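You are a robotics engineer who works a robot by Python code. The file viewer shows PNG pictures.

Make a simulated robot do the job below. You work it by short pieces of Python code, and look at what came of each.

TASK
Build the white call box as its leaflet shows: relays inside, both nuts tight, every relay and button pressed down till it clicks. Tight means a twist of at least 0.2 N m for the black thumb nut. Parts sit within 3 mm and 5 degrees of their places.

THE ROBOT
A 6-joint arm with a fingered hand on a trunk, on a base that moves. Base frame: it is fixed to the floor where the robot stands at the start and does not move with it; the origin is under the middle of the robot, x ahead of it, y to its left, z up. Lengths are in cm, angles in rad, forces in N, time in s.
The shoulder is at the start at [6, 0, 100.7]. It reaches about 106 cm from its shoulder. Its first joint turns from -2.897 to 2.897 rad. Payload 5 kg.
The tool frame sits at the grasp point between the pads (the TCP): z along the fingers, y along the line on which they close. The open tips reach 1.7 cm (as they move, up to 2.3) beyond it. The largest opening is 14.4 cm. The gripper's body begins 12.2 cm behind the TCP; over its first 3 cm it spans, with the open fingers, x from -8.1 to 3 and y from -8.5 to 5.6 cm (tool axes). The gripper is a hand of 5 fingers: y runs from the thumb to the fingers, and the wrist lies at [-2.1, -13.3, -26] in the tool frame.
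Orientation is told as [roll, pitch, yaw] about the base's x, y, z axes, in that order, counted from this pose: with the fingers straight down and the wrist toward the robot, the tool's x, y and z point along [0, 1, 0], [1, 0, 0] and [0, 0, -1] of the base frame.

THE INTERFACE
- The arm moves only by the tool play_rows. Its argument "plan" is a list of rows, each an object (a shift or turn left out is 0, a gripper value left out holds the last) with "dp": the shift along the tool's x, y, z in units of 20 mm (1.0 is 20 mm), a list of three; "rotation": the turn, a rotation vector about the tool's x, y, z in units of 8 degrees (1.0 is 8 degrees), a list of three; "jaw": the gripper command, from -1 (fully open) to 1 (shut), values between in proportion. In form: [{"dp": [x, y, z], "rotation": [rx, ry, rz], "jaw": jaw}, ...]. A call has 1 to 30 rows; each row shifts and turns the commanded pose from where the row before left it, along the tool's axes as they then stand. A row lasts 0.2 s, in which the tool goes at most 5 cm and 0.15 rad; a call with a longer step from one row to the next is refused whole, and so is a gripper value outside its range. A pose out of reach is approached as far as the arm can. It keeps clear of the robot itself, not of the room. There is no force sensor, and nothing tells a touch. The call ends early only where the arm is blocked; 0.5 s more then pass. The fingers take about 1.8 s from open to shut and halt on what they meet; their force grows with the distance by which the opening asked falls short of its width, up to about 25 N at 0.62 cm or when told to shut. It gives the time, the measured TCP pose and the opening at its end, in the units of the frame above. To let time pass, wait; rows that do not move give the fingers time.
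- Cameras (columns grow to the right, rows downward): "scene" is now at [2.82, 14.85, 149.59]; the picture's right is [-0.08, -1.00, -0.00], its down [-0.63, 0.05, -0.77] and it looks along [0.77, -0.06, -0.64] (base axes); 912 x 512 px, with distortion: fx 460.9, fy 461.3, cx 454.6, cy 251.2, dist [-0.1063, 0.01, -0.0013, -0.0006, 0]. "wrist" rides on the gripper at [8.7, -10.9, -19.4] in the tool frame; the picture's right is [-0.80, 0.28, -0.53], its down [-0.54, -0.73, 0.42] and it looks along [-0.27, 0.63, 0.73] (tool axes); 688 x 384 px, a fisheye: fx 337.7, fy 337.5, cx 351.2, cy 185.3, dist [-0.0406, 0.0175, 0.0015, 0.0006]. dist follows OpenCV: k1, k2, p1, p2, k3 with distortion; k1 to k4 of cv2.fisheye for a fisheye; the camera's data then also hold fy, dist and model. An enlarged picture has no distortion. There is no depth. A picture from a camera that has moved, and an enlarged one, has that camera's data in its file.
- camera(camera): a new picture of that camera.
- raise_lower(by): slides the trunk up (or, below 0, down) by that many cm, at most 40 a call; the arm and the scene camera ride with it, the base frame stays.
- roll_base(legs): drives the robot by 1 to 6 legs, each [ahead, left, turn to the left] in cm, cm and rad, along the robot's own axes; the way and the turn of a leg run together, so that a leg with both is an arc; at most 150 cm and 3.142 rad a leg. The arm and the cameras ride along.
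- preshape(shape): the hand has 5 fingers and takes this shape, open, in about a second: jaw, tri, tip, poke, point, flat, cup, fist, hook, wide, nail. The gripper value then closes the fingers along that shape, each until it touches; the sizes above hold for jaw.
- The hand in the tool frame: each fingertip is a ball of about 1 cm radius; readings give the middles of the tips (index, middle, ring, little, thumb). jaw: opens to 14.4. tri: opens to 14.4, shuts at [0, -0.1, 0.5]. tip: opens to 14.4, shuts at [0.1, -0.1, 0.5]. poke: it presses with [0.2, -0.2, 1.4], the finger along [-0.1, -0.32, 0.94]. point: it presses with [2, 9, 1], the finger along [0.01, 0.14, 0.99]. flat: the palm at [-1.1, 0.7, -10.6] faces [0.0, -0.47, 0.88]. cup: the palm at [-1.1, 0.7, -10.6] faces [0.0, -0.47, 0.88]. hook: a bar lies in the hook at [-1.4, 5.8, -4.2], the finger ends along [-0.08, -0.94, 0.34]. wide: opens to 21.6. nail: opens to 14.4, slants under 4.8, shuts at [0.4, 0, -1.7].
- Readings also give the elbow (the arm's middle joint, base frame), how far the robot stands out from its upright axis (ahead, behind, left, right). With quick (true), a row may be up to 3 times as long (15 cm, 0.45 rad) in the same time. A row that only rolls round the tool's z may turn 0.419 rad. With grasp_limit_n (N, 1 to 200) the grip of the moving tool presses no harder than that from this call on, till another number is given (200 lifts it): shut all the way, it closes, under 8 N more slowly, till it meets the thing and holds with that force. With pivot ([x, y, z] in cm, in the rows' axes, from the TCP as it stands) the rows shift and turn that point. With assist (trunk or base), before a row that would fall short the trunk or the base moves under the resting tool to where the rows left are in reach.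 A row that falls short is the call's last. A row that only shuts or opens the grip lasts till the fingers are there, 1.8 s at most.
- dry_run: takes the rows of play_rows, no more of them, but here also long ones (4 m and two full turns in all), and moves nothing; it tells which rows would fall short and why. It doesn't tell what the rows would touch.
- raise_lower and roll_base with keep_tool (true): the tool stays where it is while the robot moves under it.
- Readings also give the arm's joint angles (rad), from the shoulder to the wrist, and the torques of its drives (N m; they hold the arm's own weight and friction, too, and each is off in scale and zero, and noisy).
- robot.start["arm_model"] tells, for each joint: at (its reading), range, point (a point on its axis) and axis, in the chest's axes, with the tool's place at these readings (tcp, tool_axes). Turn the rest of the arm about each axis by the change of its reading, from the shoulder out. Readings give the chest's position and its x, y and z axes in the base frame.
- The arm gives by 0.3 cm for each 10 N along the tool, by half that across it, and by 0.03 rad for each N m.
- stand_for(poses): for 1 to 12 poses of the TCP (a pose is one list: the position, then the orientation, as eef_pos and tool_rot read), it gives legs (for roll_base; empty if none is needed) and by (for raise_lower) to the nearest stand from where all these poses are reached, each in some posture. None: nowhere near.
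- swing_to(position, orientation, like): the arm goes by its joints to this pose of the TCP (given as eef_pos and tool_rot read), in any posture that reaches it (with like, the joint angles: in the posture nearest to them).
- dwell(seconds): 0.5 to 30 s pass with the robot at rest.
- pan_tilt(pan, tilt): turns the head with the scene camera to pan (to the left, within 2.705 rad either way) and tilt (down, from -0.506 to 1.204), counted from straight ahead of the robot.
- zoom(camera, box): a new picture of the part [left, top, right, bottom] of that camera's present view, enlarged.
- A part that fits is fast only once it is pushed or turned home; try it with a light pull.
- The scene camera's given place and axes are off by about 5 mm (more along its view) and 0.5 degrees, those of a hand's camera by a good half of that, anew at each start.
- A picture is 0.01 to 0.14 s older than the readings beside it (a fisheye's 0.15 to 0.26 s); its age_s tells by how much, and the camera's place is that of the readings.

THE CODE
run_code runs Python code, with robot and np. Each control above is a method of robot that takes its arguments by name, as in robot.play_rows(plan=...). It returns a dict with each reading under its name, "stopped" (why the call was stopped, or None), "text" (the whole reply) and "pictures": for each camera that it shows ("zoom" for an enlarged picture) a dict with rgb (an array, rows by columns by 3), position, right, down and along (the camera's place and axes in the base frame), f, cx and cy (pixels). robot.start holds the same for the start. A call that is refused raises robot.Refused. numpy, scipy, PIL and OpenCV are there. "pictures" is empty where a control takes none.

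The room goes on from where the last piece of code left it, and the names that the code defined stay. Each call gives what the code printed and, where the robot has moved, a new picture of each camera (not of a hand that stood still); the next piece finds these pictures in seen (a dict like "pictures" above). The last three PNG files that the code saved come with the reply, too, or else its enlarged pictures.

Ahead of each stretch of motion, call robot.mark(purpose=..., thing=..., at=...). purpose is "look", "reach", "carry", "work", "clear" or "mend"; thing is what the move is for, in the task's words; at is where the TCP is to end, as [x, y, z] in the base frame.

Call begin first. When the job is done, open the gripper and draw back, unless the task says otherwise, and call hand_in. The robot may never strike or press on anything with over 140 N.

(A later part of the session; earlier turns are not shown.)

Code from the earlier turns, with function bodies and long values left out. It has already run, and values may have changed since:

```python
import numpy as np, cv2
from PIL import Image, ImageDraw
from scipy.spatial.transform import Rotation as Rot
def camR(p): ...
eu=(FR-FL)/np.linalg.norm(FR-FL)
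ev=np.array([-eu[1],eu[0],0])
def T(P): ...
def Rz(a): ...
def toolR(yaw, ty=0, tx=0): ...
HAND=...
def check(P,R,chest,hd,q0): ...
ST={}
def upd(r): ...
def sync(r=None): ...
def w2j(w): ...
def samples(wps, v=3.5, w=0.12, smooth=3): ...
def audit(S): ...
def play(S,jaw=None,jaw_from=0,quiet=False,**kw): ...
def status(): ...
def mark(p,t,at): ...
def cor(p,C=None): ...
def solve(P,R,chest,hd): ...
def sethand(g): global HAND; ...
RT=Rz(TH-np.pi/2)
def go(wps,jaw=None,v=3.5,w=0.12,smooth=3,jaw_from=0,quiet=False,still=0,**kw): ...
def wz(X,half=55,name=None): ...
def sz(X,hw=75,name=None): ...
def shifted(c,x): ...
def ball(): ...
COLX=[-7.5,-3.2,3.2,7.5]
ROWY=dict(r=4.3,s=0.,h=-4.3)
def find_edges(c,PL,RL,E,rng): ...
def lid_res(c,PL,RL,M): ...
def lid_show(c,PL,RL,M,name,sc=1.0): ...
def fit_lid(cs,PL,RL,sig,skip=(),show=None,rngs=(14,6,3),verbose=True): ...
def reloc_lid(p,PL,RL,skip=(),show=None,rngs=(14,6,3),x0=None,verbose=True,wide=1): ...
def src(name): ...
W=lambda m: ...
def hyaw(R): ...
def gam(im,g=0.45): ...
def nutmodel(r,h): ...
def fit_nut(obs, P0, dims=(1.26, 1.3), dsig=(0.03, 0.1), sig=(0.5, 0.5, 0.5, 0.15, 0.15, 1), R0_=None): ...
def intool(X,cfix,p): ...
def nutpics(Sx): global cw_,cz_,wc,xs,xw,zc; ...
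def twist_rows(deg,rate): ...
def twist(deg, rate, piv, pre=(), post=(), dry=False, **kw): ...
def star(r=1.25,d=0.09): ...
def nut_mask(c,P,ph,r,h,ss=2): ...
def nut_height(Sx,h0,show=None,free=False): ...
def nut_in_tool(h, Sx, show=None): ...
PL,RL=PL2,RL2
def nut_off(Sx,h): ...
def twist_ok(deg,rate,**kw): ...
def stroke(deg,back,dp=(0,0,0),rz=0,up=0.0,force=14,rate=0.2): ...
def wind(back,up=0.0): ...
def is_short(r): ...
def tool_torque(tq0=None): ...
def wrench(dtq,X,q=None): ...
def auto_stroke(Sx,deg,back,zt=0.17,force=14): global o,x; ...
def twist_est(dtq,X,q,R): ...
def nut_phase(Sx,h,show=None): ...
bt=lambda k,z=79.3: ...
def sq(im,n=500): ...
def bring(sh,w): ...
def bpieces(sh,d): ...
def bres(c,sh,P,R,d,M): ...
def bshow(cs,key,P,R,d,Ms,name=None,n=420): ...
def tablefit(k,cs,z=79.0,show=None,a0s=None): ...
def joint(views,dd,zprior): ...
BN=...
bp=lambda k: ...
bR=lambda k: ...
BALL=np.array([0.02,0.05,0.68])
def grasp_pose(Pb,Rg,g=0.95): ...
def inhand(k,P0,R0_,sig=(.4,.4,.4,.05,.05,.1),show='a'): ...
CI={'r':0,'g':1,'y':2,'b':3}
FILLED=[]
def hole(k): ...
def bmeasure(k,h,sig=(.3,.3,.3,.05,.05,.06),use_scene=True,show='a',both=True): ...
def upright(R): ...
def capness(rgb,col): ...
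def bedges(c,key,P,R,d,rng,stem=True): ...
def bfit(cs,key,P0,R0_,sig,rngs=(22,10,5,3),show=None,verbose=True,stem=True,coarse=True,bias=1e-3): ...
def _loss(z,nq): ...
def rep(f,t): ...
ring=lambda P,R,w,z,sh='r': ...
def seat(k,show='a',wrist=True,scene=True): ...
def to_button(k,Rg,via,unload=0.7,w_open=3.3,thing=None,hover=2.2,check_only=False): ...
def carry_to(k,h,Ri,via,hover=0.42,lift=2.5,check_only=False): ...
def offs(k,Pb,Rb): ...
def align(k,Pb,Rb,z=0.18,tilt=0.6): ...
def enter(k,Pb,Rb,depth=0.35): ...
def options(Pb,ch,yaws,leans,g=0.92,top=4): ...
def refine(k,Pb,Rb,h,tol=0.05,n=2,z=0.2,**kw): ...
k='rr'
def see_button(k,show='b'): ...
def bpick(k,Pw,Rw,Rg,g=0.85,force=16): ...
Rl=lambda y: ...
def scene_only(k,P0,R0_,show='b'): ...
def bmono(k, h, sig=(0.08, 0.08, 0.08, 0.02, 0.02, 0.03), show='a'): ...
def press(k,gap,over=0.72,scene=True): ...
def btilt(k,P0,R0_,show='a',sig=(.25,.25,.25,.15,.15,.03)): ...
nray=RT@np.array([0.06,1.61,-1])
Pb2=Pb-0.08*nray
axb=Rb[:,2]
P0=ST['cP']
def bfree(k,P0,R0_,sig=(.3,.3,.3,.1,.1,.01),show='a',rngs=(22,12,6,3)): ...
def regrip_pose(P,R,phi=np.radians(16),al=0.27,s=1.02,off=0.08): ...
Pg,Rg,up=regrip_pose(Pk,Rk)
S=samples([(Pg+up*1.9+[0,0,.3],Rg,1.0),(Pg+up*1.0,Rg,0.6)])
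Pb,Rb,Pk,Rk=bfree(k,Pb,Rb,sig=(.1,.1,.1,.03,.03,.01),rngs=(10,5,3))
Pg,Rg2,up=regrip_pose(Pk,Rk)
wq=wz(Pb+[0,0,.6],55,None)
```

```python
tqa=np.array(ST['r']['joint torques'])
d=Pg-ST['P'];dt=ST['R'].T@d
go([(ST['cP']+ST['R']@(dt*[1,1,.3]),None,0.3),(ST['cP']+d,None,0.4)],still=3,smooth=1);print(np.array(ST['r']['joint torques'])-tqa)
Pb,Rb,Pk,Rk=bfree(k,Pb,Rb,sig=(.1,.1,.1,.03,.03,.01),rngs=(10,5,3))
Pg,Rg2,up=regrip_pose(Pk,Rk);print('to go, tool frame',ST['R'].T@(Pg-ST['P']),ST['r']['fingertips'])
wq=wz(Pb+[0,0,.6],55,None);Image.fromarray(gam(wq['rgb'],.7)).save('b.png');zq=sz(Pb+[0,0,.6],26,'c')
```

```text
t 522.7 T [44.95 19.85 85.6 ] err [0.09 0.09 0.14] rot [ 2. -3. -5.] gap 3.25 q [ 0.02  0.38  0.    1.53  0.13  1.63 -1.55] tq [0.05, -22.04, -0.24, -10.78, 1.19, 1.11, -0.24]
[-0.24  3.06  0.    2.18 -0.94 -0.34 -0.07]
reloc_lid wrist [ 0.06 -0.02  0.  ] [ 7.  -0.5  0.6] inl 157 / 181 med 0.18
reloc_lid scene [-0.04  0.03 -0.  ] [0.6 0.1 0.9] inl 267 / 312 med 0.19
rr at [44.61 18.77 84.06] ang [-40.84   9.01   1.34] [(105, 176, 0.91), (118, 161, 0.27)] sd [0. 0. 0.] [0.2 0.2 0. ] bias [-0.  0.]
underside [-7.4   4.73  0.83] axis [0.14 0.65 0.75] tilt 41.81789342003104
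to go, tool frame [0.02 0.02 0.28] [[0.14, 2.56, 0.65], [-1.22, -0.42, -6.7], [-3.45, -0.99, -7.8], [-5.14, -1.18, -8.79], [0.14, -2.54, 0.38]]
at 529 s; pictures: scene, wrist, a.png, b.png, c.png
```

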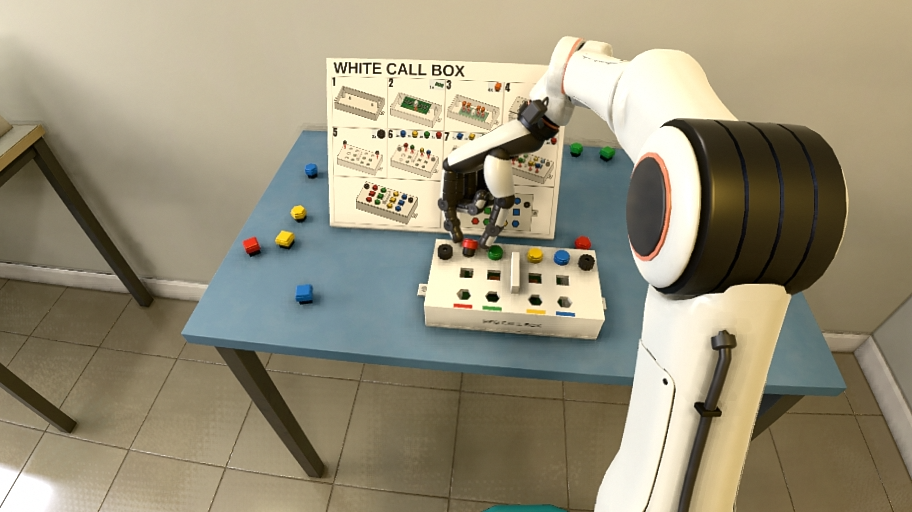

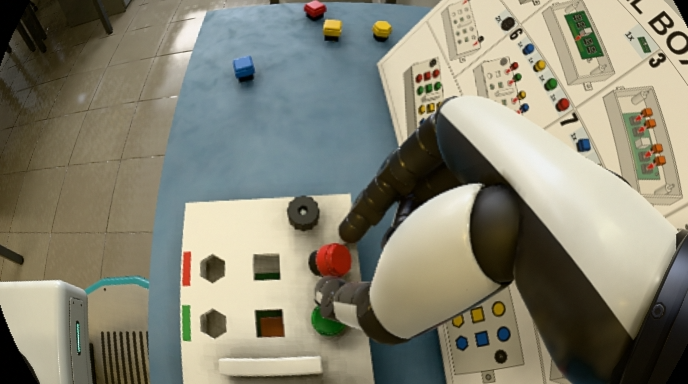

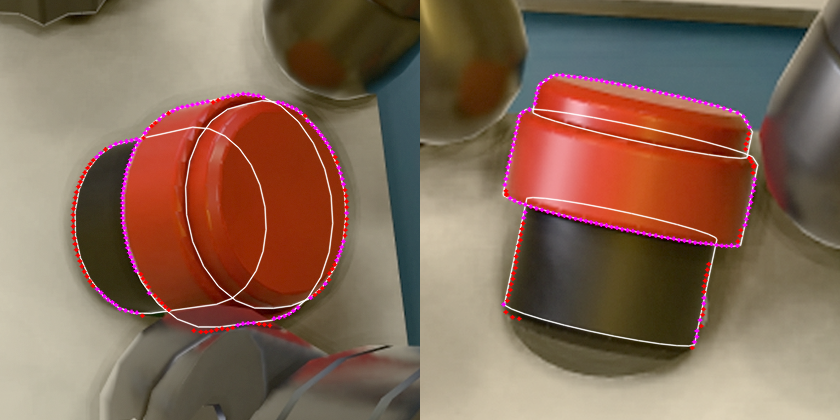

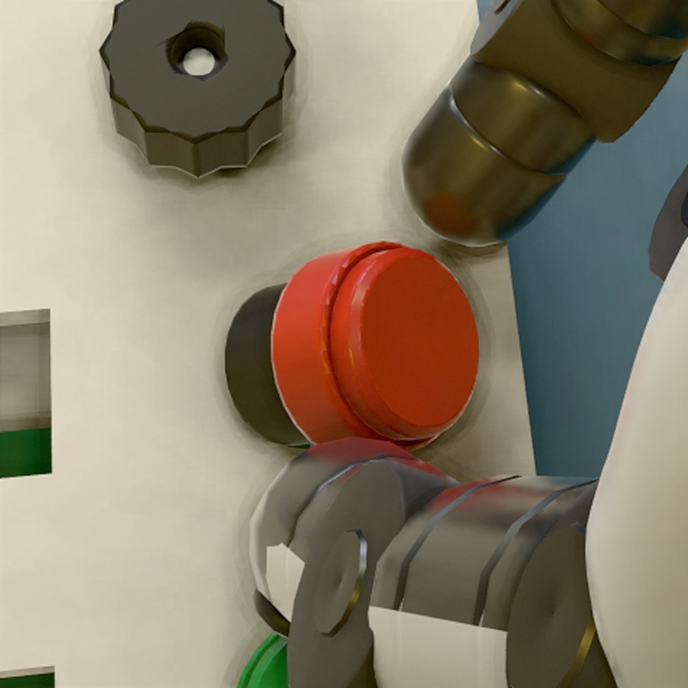

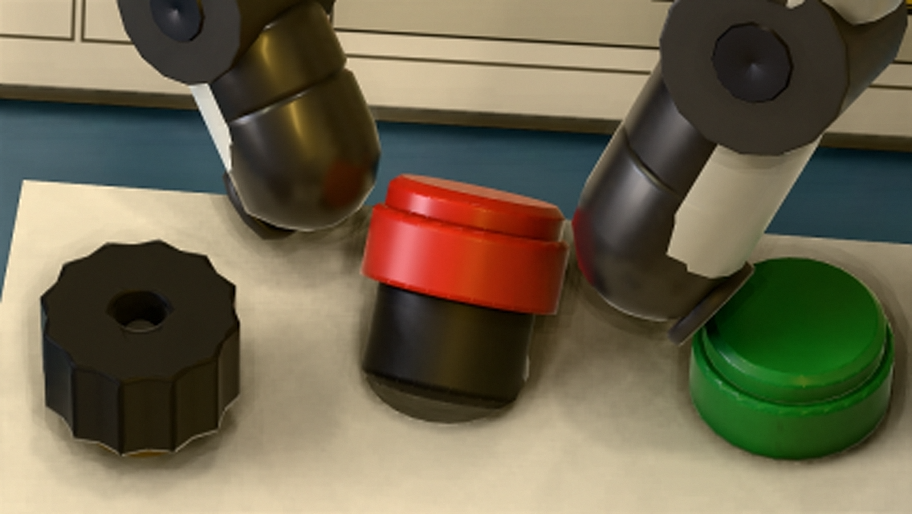

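```python
rows=[dict(jaw=w2j(2.65)),dict(dp=[0,0.04,0.03]),dict(dp=[0,0,0]),dict(jaw=1.0),dict(jaw=1.0),dict(dp=[0,0,0])]
r=robot.play_rows(plan=rows,grasp_limit_n=12);upd(r);ST['cP']=ST['cP']+ST['cR']@np.array([0,.08,.06]);status();print(r['fingertips'],np.array(r['joint torques'])-tqa)
Pb,Rb,Pk,Rk=bfree(k,Pb,Rb,sig=(.2,.2,.2,.1,.1,.01),rngs=(20,10,5,3))
hb_=(ST['R'].T@(Pk-ST['P']),ST['R'].T@Rk);print('in tool',hb_[0],'axis',hb_[1][:,2],'ball in button',Rk.T@(ST['P']+ST['R']@BALL-Pk))
wq=wz(Pb+[0,0,.6],55,None);Image.fromarray(gam(wq['rgb'],.7)).save('b.png');zq=sz(Pb+[0,0,.6],26,'c')
```

```text
t 534.3 T [44.9  19.79 85.42] err [0.04 0.05 0.03] rot [ 0. -0. -2.] gap 2.31 q [ 0.01  0.38  0.    1.53  0.13  1.63 -1.55] tq [0.0, -23.04, -0.33, -11.87, 1.58, 1.4, -0.17]
[[0.1, 1.91, 0.55], [-1.14, -0.32, -8.32], [-3.5, -0.76, -9.32], [-5.2, -0.58, -9.99], [-0.01, -2.08, 0.29]] [-0.29  2.06 -0.09  1.09 -0.55 -0.05  0.  ]
reloc_lid wrist [ 0.11 -0.    0.14] [ 1.4 -2.6 -0.8] inl 157 / 178 med 0.19
reloc_lid scene [-0.04  0.01 -0.  ] [0.5 0.1 0.8] inl 275 / 312 med 0.16
rr at [44.6  18.74 84.06] ang [-42.05   7.69   0.75] [(93, 151, 0.88), (104, 146, 0.34)] sd [0. 0. 0.] [0.3 0.2 0. ] bias [-0.  0.]
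underside [-7.41  4.71  0.83] axis [0.12 0.67 0.73] tilt 42.75000002153558
in tool [ 0.46 -0.03  1.63] axis [-0.28  0.02 -0.96] ball in button [0.03 0.16 1.03]
at 534 s; pictures: scene, wrist, a.png, b.png, c.png
```

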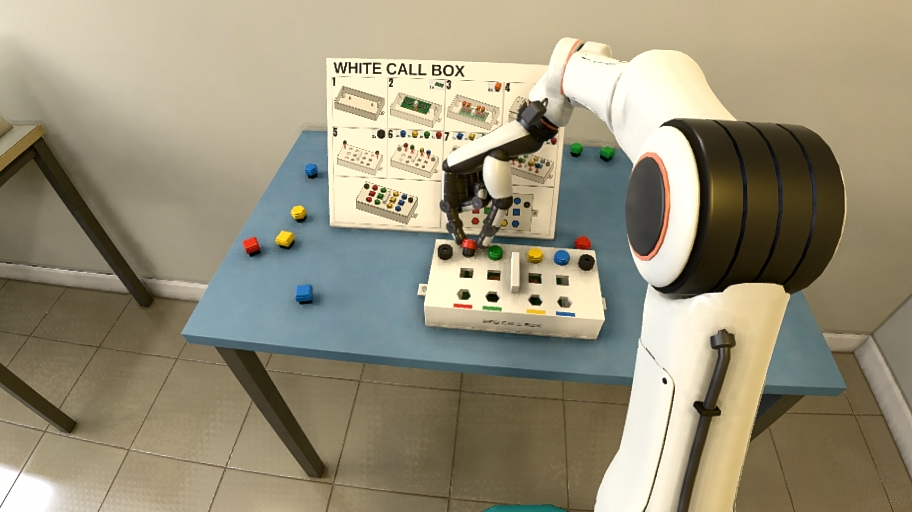

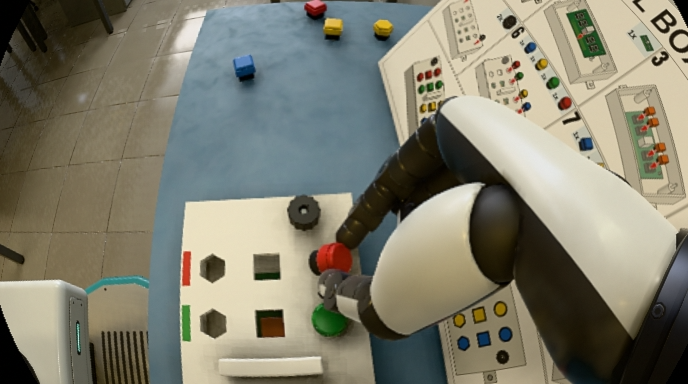

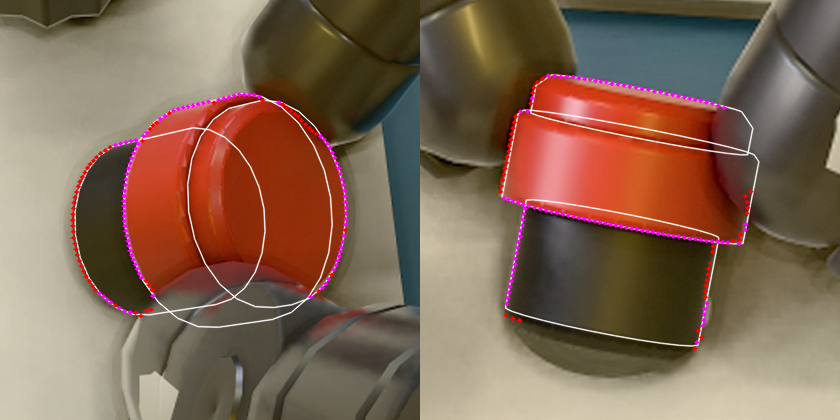

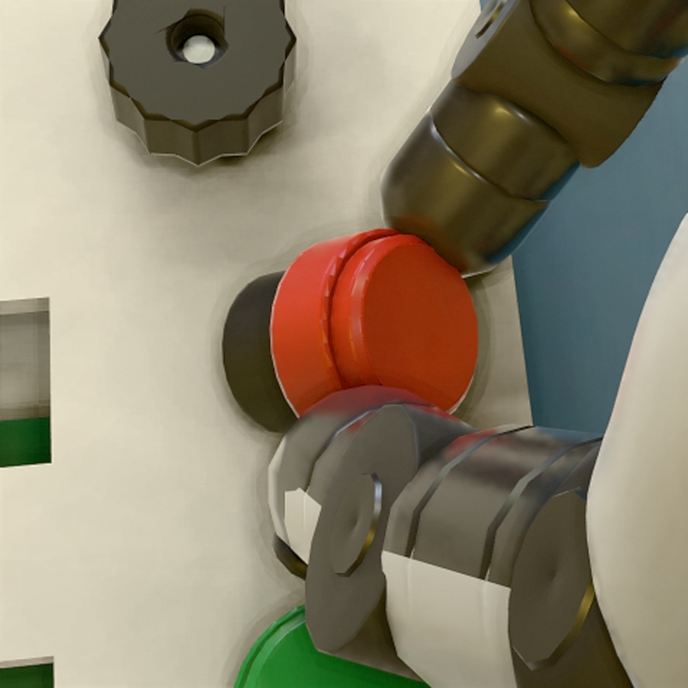

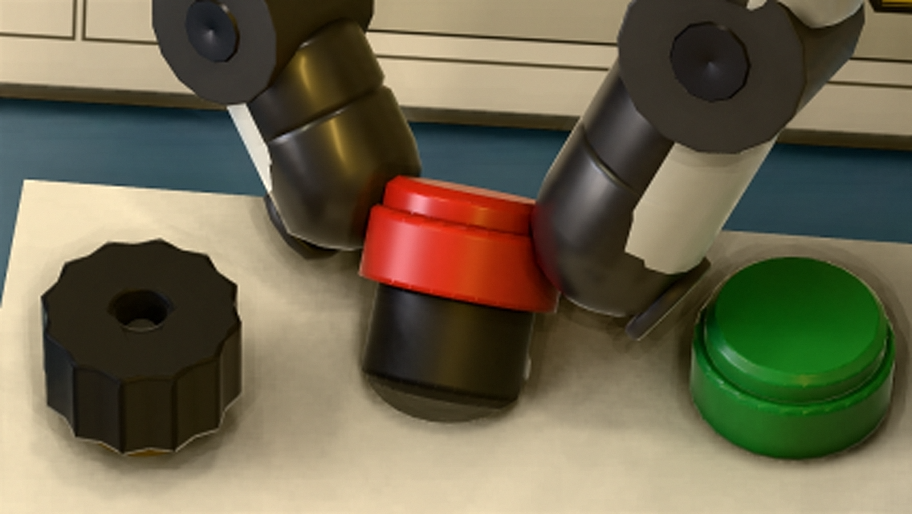

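```python
Rb_now=ST['R']@hb_[1];ax=Rb_now[:,2];n_=np.cross(ax,RL[:,2]);n_*=np.arccos(ax@RL[:,2])/np.linalg.norm(n_)
Ri=Rot.from_rotvec(n_).as_matrix()@ST['cR'];print(hyaw(Ri));Ri=Rz(np.radians(61-hyaw(Ri)))@Ri;print(RT.T@Ri)
off_=ST['cP']-ST['P']+(Pk-Pb)*0.5
Pt=hole(k)+[0,0,1.11+0.6]-Ri@hb_[0]+off_;sethand(2.4)
mark('carry',BN[k],Pt-[0,0,1.7])
S=samples([(ST['cP']+[0,0,1.5],None,0.5),(Pt+[0,0,.7],Ri,1.0),(Pt,Ri,0.5)],w=0.1);print(audit(S))
play(S+[S[-1]]*3,grasp_limit_n=15);tq0=np.array(ST['r']['joint torques'])
Pb,Rb,h2=bmeasure(k,hb_);print(h2[0])
```

```text
62.698924293483365
[[-0.47 -0.87  0.11]
 [-0.84  0.48  0.25]
 [-0.28  0.02 -0.96]]
{'e': np.float64(0.0), 'm': np.float64(0.4), 'q5': np.float64(0.68), 'dq': np.float64(0.13), 'leaf': (np.float64(2.4), 'hand8'), 'wall': (np.float64(30.0), 'wrist'), 'q': array([-0.15, -0.19,  0.  ,  2.16,  0.41,  0.68, -1.48]), 'n': 14}
t 537.8 T [44.45 18.2  86.61] err [-0.08  0.12 -0.04] rot [ 3.  5. -2.] gap 2.02 q [-0.14 -0.18  0.    2.16  0.41  0.68 -1.49] tq [0.33, -13.55, -0.18, -15.27, 1.19, -0.81, 0.01]
reloc_lid wrist [-0.18 -0.15  0.02] [ 3.9  1.4 -0.2] inl 136 / 175 med 0.2
rr at [44.46 18.14 84.83] ang [-0.95  0.68 -0.98] [(95, 140, 0.77)] sd [0.03 0.02 0.03] [0.4 0.3 0. ] bias [0.]
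   wrist stem end vs hole [-0.06 -0.21  0.49] tilt/yaw [-1.   0.6 -1.3]
reloc_lid scene [-0.04  0.02  0.  ] [0.4 0.  0.8] inl 280 / 322 med 0.15
rr at [44.47 18.12 84.86] ang [-0.95  0.86 -0.97] [(90, 140, 0.88), (102, 152, 0.77)] sd [0.02 0.01 0.03] [0.3 0.3 0. ] bias [-0. -0.]
   both  stem end vs hole [-0.05 -0.23  0.52] tilt/yaw [-1.   0.8 -1.3]
[ 0.29 -0.27  1.66]
at 538 s; pictures: scene, wrist, a.png
```

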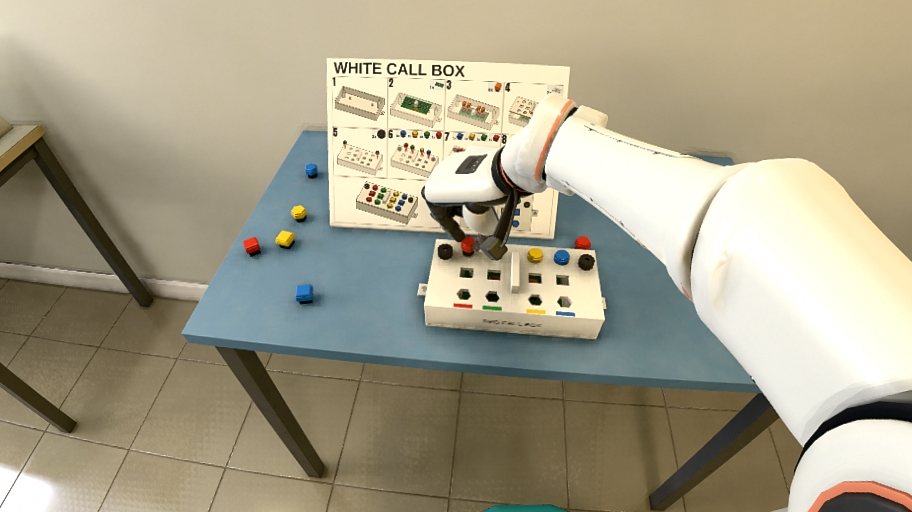

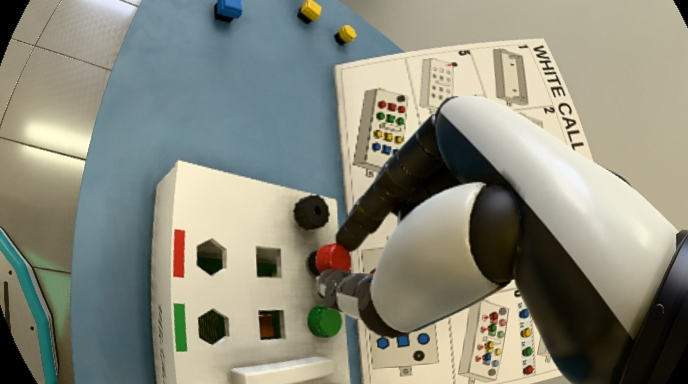

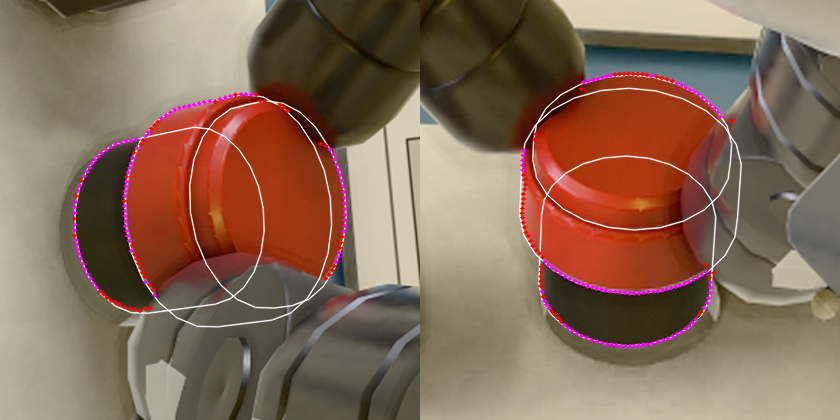

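```python
Pb=Pb+RT@np.array([-0.02,0.06,-0.055])
Pc,Rc=align(k,Pb,Rb,z=0.28,tilt=0.6)
go([(Pc,Rc,0.15)],still=2,smooth=1,quiet=True)
Pb,Rb,h2=bmeasure(k,h2);Pb=Pb+RT@np.array([-0.02,0.06,-0.055])
enter(k,Pb,Rb,depth=0.3);seat(k,show='b')
```

```text
reloc_lid wrist [-0.12  0.   -0.08] [ 0.2  1.5 -0.7] inl 144 / 176 med 0.2
rr at [44.58 18.31 84.64] ang [-0.59  0.12 -1.2 ] [(93, 139, 0.67)] sd [0.03 0.02 0.03] [0.4 0.4 0. ] bias [-0.]
   wrist stem end vs hole [ 0.07 -0.04  0.3 ] tilt/yaw [-0.6  0.  -1.5]
reloc_lid scene [-0.04  0.02 -0.  ] [ 0.5 -0.1  0.7] inl 282 / 322 med 0.16
rr at [44.51 18.62 84.28] ang [-1.15 -0.47 -1.2 ] [(76, 142, 1.1), (92, 157, 0.91)] sd [0.03 0.02 0.04] [0.3 0.3 0. ] bias [-0.  0.]
   both  stem end vs hole [ 0.01  0.26 -0.06] tilt/yaw [-1.2 -0.6 -1.5]
t 540.3 T [44.49 18.   86.53] err [-0.11  0.13  0.25] rot [5. 2. 0.] gap 1.95 q [-0.15 -0.19  0.    2.17  0.41  0.66 -1.48] tq [-0.38, -12.53, -0.21, -12.79, 0.94, -0.5, 0.1]
dtq [-0.71  1.02 -0.03  2.48 -0.25  0.31  0.09] F [-1.29 -4.28 -3.42]
rr wrist gap under cap 0.73 28
rr scene gap under cap 0.56 34
at 540 s; pictures: scene, wrist, a.png, b.png
```

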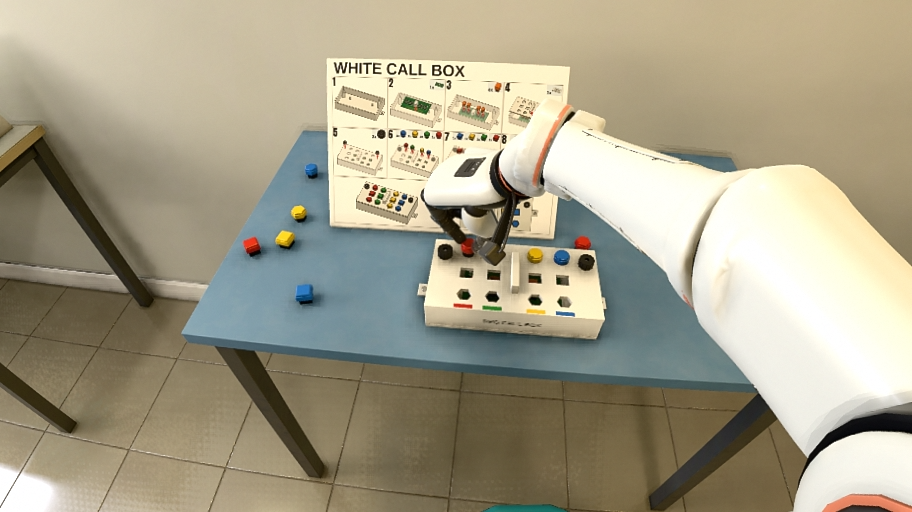

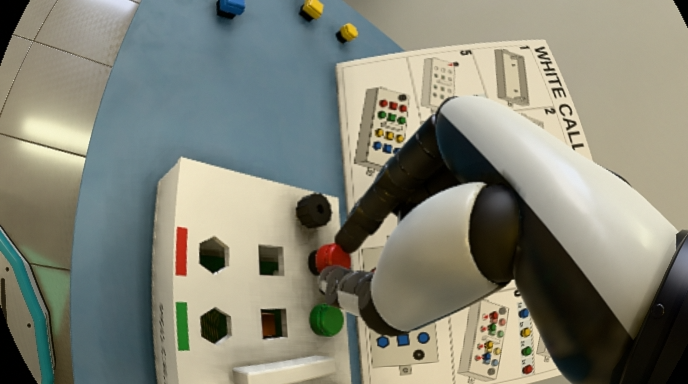

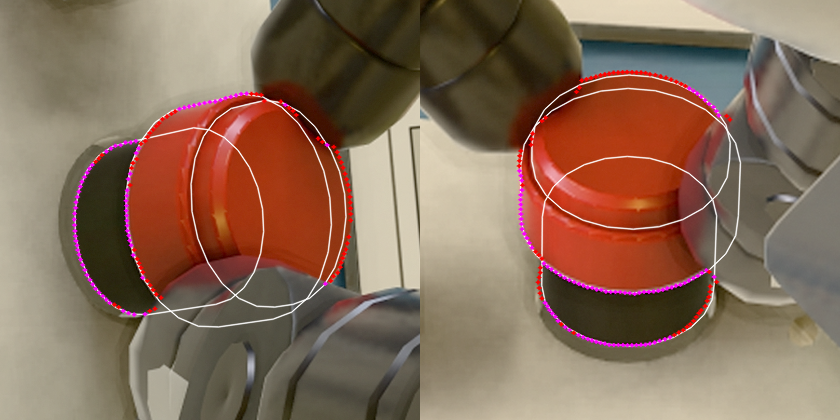

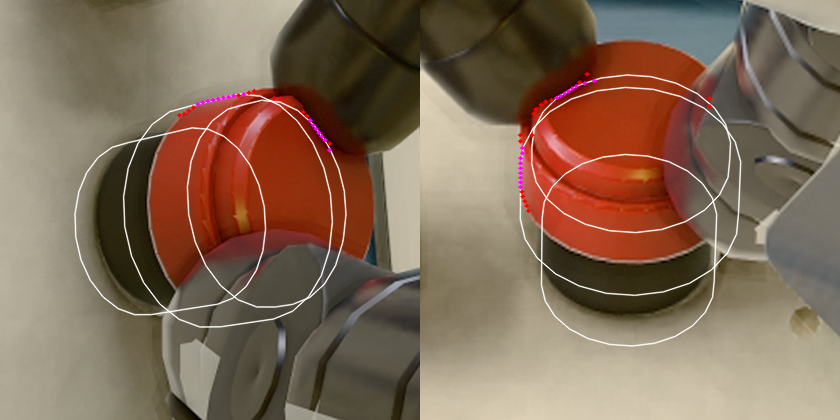

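```python
hq=(np.array([0.28,-0.25,1.68]),h2[1])
Pb,Rb=bmono(k,hq,sig=(.2,.2,.2,.06,.06,.02))
print(ST['r']['fingertips'])
```

```text
reloc_lid wrist [-0.13 -0.09  0.08] [1.5 2.1 0. ] inl 137 / 174 med 0.22
rr at [44.52 18.16 84.55] ang [-0.95  1.5  -0.99] [(81, 133, 0.88)] sd [0.03 0.02 0.03] [0.5 0.4 0. ] bias [0.]
   size depth [-0.02 -0.2   0.21]
   grip depth [ 0.01 -0.35  0.36]
   tilt/yaw [-1.   1.4 -1.3] depth diff 0.22 ray [-0.17  1.01 -1.  ]
[[0.13, 1.64, 0.5], [-1.14, -0.32, -8.32], [-3.58, -0.53, -9.28], [-5.2, -0.58, -9.99], [-0.07, -1.8, 0.35]]
at 540 s; pictures: c.png, a.png
```

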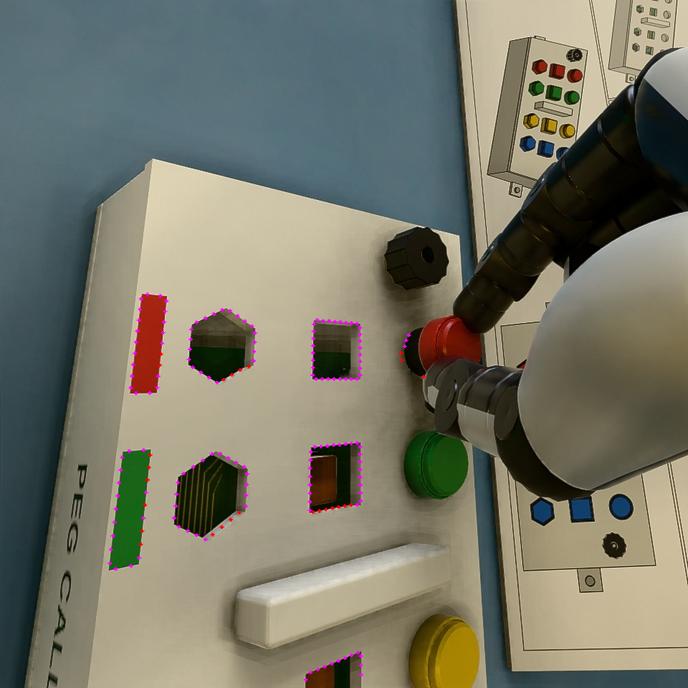

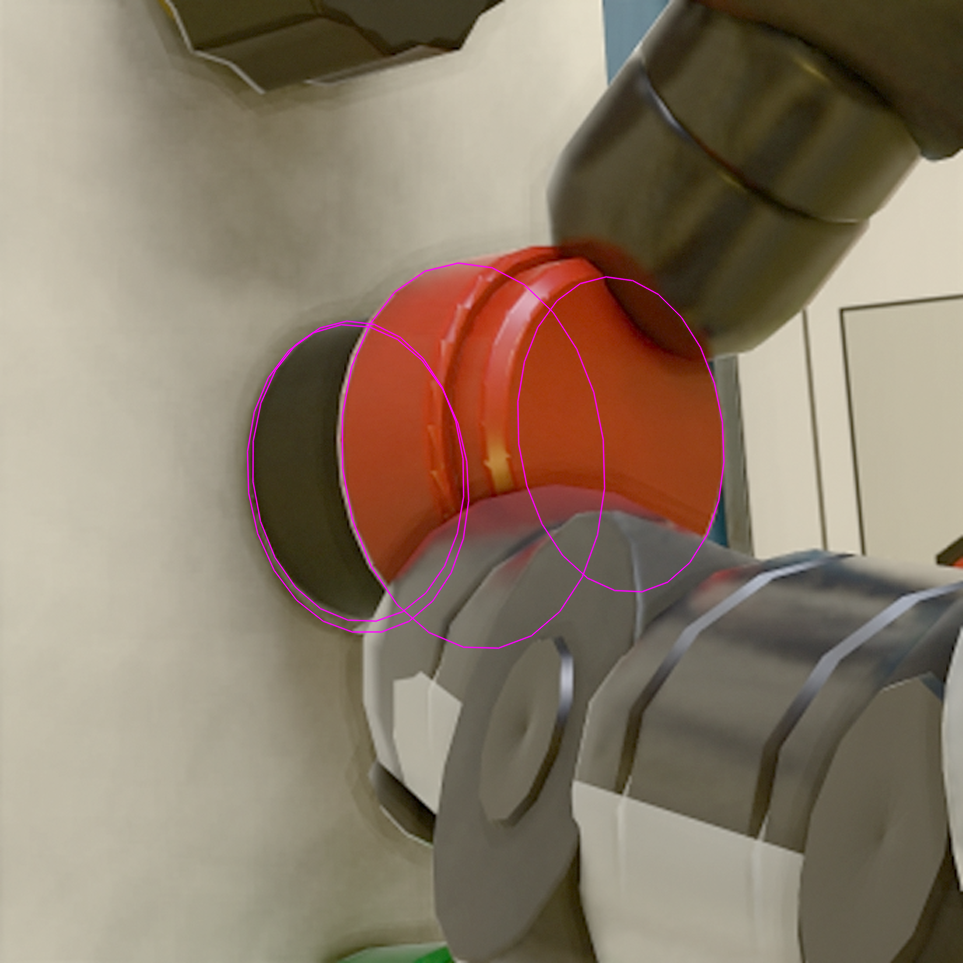

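```python
go([(ST['cP']+0.22*ev,None,0.08)],still=3,smooth=1)
dt=np.array(ST['r']['joint torques'])-tq0;print(dt,ST['r']['fingertips'])
Pb,Rb=bmono(k,(np.array([0.2,-0.15,1.9]),hq[1]),sig=(.2,.2,.2,.06,.06,.02))
```

```text
t 541.9 T [44.55 18.2  86.19] err [-0.1   0.07 -0.09] rot [ 3.  3. -1.] gap 1.02 q [-0.15 -0.19  0.    2.17  0.41  0.66 -1.48] tq [0.09, -14.01, -0.25, -15.09, 0.99, -0.89, 0.04]
[-0.24 -0.46 -0.07  0.18 -0.2  -0.08  0.03] [[0.14, 1.67, 0.52], [-1.23, -0.49, -6.89], [-3.6, -1.0, -7.97], [-5.15, -1.06, -8.92], [0.01, -1.38, 0.42]]
reloc_lid wrist [-0.12 -0.01  0.03] [ 3.1  2.3 -2.1] inl 134 / 171 med 0.23
rr at [44.62 18.42 84.26] ang [-1.5   0.93 -0.91] [(7, 14, 1.09)] sd [0.18 0.13 0.2 ] [3.5 4.6 0. ] bias [0.]
   size depth [ 0.1   0.05 -0.08]
   grip depth [ 0.1   0.05 -0.08]
   tilt/yaw [-1.5  0.8 -1.2] depth diff -0.00 ray [-0.16  1.01 -1.  ]
at 542 s; pictures: scene, wrist, c.png, a.png
```

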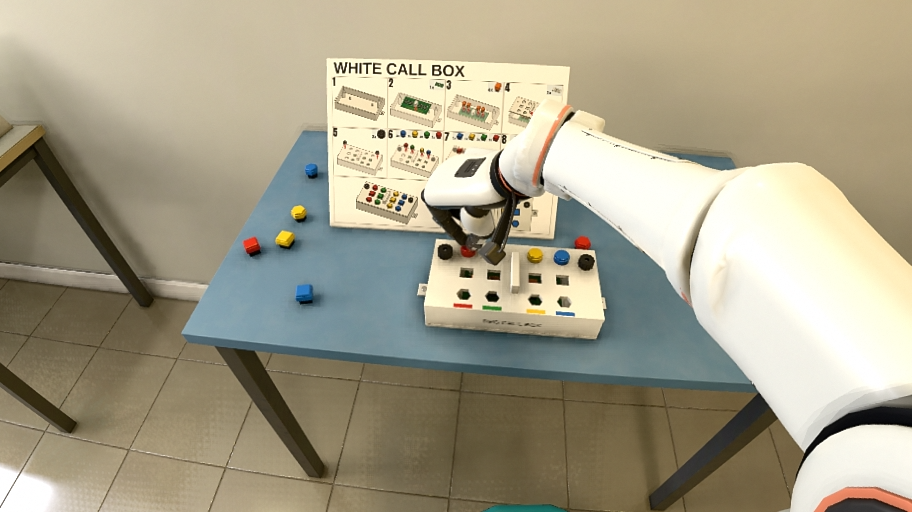

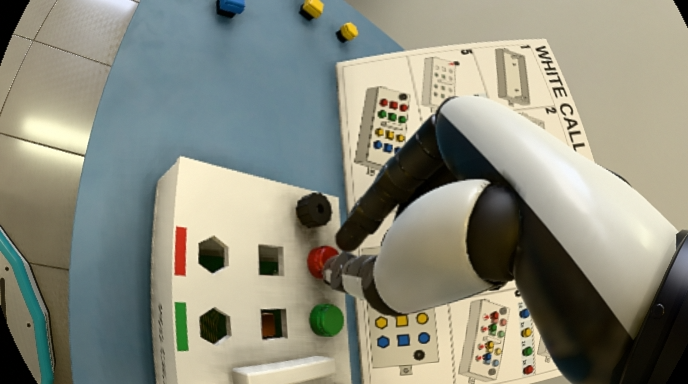

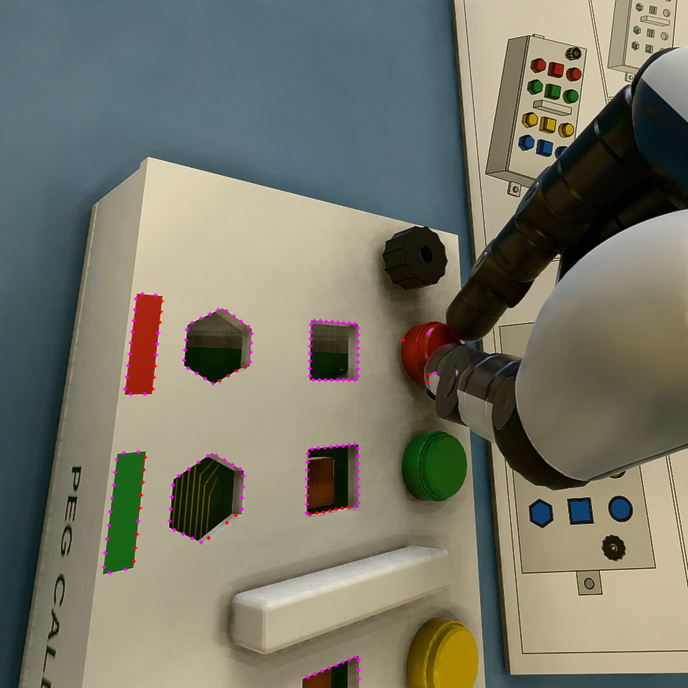

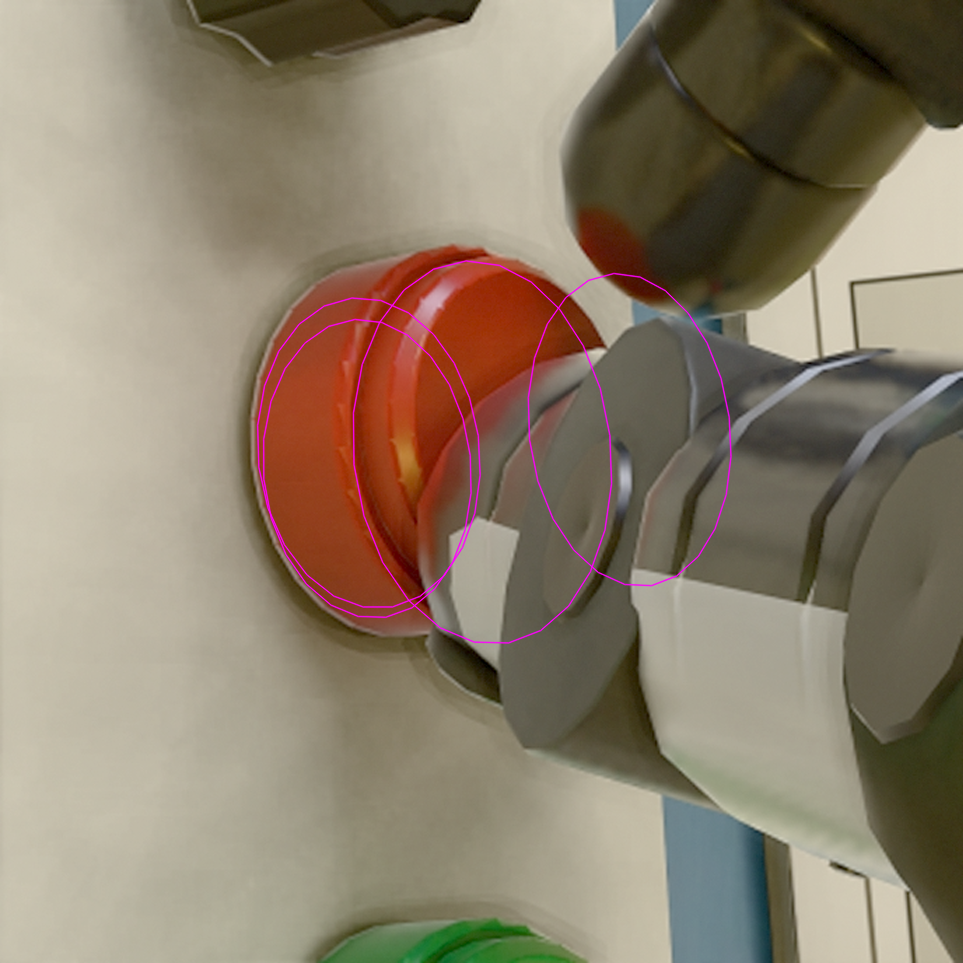

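```python
import inspect, glob, os, time
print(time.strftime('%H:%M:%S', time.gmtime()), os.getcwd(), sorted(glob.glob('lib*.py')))
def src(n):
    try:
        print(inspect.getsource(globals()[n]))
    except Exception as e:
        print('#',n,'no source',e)
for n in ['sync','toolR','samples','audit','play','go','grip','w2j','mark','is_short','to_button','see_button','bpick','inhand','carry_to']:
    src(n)
```

```text
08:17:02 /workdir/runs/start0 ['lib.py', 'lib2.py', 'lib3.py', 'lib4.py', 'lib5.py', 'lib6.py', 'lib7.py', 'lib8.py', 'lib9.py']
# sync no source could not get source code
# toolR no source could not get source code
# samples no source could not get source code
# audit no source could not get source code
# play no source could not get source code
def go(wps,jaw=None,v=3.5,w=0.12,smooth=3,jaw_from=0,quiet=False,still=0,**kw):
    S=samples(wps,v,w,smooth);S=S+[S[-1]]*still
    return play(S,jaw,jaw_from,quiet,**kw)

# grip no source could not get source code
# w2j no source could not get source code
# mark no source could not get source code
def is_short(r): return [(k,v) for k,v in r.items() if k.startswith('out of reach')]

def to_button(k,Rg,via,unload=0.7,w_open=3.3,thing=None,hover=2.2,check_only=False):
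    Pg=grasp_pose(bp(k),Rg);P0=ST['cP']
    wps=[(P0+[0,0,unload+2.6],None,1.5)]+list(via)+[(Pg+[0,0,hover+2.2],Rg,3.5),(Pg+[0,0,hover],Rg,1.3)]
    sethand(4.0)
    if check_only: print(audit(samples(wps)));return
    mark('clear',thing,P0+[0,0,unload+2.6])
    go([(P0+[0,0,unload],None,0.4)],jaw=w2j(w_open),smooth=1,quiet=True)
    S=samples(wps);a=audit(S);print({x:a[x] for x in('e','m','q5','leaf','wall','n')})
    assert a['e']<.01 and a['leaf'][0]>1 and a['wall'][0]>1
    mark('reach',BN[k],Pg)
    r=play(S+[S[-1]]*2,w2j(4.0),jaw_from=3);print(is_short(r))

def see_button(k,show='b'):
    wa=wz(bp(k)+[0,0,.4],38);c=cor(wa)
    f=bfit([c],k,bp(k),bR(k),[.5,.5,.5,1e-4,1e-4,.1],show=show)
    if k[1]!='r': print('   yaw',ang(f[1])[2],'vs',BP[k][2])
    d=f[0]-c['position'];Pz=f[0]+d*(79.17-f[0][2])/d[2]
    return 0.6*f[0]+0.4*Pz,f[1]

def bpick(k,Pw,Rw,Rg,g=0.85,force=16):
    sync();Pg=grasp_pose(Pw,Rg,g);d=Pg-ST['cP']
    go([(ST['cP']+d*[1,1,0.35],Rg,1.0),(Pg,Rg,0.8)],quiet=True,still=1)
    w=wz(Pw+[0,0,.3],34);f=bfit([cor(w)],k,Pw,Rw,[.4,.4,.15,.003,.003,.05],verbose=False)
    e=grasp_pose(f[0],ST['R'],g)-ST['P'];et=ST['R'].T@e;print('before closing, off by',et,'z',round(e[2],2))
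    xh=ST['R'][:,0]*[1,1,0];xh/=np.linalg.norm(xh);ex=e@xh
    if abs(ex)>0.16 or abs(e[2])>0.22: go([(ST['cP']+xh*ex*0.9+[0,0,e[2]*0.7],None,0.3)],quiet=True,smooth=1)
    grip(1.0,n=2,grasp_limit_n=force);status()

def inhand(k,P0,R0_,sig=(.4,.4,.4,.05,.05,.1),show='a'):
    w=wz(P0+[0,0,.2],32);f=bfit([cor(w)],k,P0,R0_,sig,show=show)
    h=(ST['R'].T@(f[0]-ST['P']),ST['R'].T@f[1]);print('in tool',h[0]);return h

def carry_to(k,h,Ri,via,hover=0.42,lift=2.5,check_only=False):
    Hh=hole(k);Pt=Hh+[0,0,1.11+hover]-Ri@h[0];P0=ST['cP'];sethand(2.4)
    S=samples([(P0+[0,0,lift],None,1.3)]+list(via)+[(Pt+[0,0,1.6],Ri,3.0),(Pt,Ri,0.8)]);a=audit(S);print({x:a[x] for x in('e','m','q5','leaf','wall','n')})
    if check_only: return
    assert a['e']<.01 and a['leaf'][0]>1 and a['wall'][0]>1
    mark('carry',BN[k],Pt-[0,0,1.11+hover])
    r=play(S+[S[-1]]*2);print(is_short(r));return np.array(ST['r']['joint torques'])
at 542 s; pictures: none, as the robot has not moved
```

```python
k='rr'
status()
r=ST['r'];print(r['fingertips'],r['finger_gap'])
w=wz(hole(k)+[0,0,1.2],60,'a')
z=sz(hole(k)+[0,0,1.5],40,'b')
print('hole',T(hole(k)),'BALL',BALL)
for t in ([0.1,1.0,0.6],[0,-1.1,0.4]):
    print(RL.T@(ST['P']+ST['R']@np.array(t)-hole(k)))
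print([RL.T@(ST['P']+ST['R']@np.array(t)-hole(k)) for t in r['fingertips']])
print(COLX,ROWY,FILLED)
```

```text
t 541.9 T [44.55 18.2  86.19] err [-0.1   0.07 -0.09] rot [ 3.  3. -1.] gap 1.02 q [-0.15 -0.19  0.    2.17  0.41  0.66 -1.48] tq [0.09, -14.01, -0.25, -15.09, 0.99, -0.89, 0.04]
[[0.14, 1.67, 0.52], [-1.23, -0.49, -6.89], [-3.6, -1.0, -7.97], [-5.15, -1.06, -8.92], [0.01, -1.38, 0.42]] 1.02
hole [44.5  18.34 83.23] BALL [0.02 0.05 0.68]
[-0.8   0.43  2.38]
[ 1.05 -0.57  2.55]
[array([-1.42,  0.7 ,  2.46]), array([ 0.23, -1.14,  9.9 ]), array([ 1.67,  0.3 , 11.6 ]), array([ 2.34,  1.32, 12.95]), array([ 1.29, -0.71,  2.53])]
[-7.5, -3.2, 3.2, 7.5] {'r': 4.3, 's': 0.0, 'h': -4.3} [('r', 1), ('r', 2), ('r', 3)]
at 542 s; pictures: a.png, b.png
```

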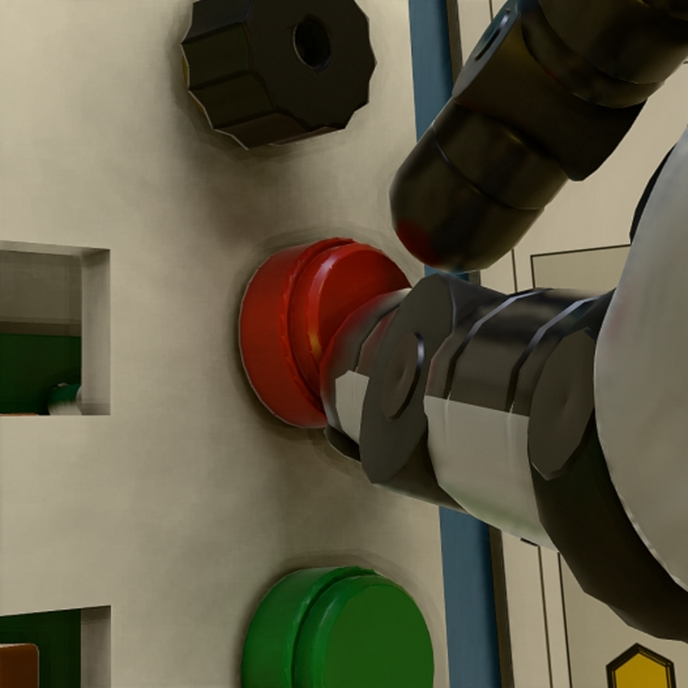

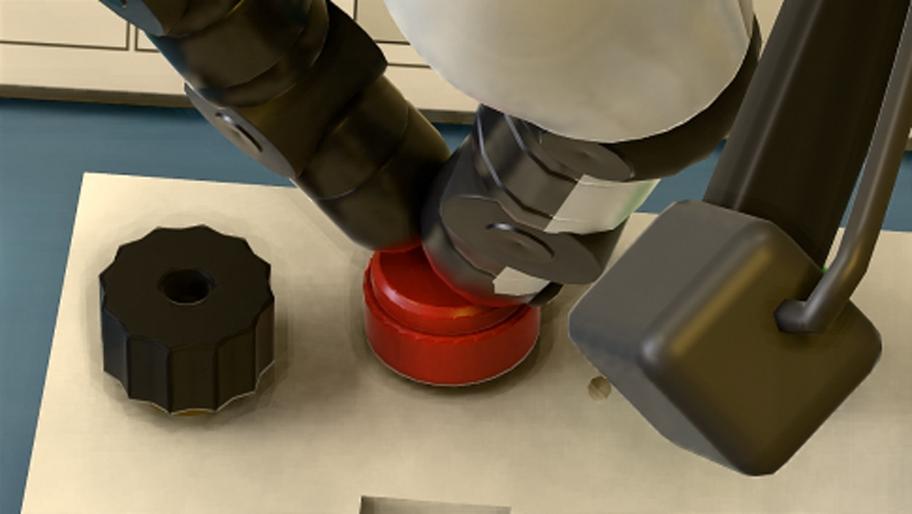

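```python
tq0=np.array(ST['r']['joint torques'])
mark('work',BN['rr'],ST['P']-[0,0,0.4])
r=go([(ST['cP']+RL@np.array([-0.08,0.04,-0.2]),None,0.3),(ST['cP']+RL@np.array([-0.08,0.04,-1.15]),None,0.35)],still=2,grasp_limit_n=25)
dt=np.array(ST['r']['joint torques'])-tq0;w,_,_=wrench(dt,hole(k));print('F',RT.T@w[:3],ST['r']['fingertips'][0],ST['r']['fingertips'][4])
print([RL.T@(ST['P']+ST['R']@np.array(t)-hole(k)) for t in (r['fingertips'][0],r['fingertips'][4])])
seat('rr')
```

```text
t 544.2 T [43.96 18.   85.69] err [-0.52  0.46  0.56] rot [11.  1. -1.] gap 0.64 q [-0.16 -0.18  0.    2.19  0.45  0.63 -1.49] tq [5.71, -8.43, -0.3, -9.89, -1.29, -1.94, -0.5]
F [ 11.22   4.82 -10.74] [0.28, 0.65, 0.25] [-1.16, 0.19, -0.15]
[array([-1.23, -0.19,  2.16]), array([-0.18,  0.68,  2.94])]
rr wrist gap under cap 0.02 118
rr scene gap under cap 0.02 115
at 544 s; pictures: scene, wrist, a.png
```

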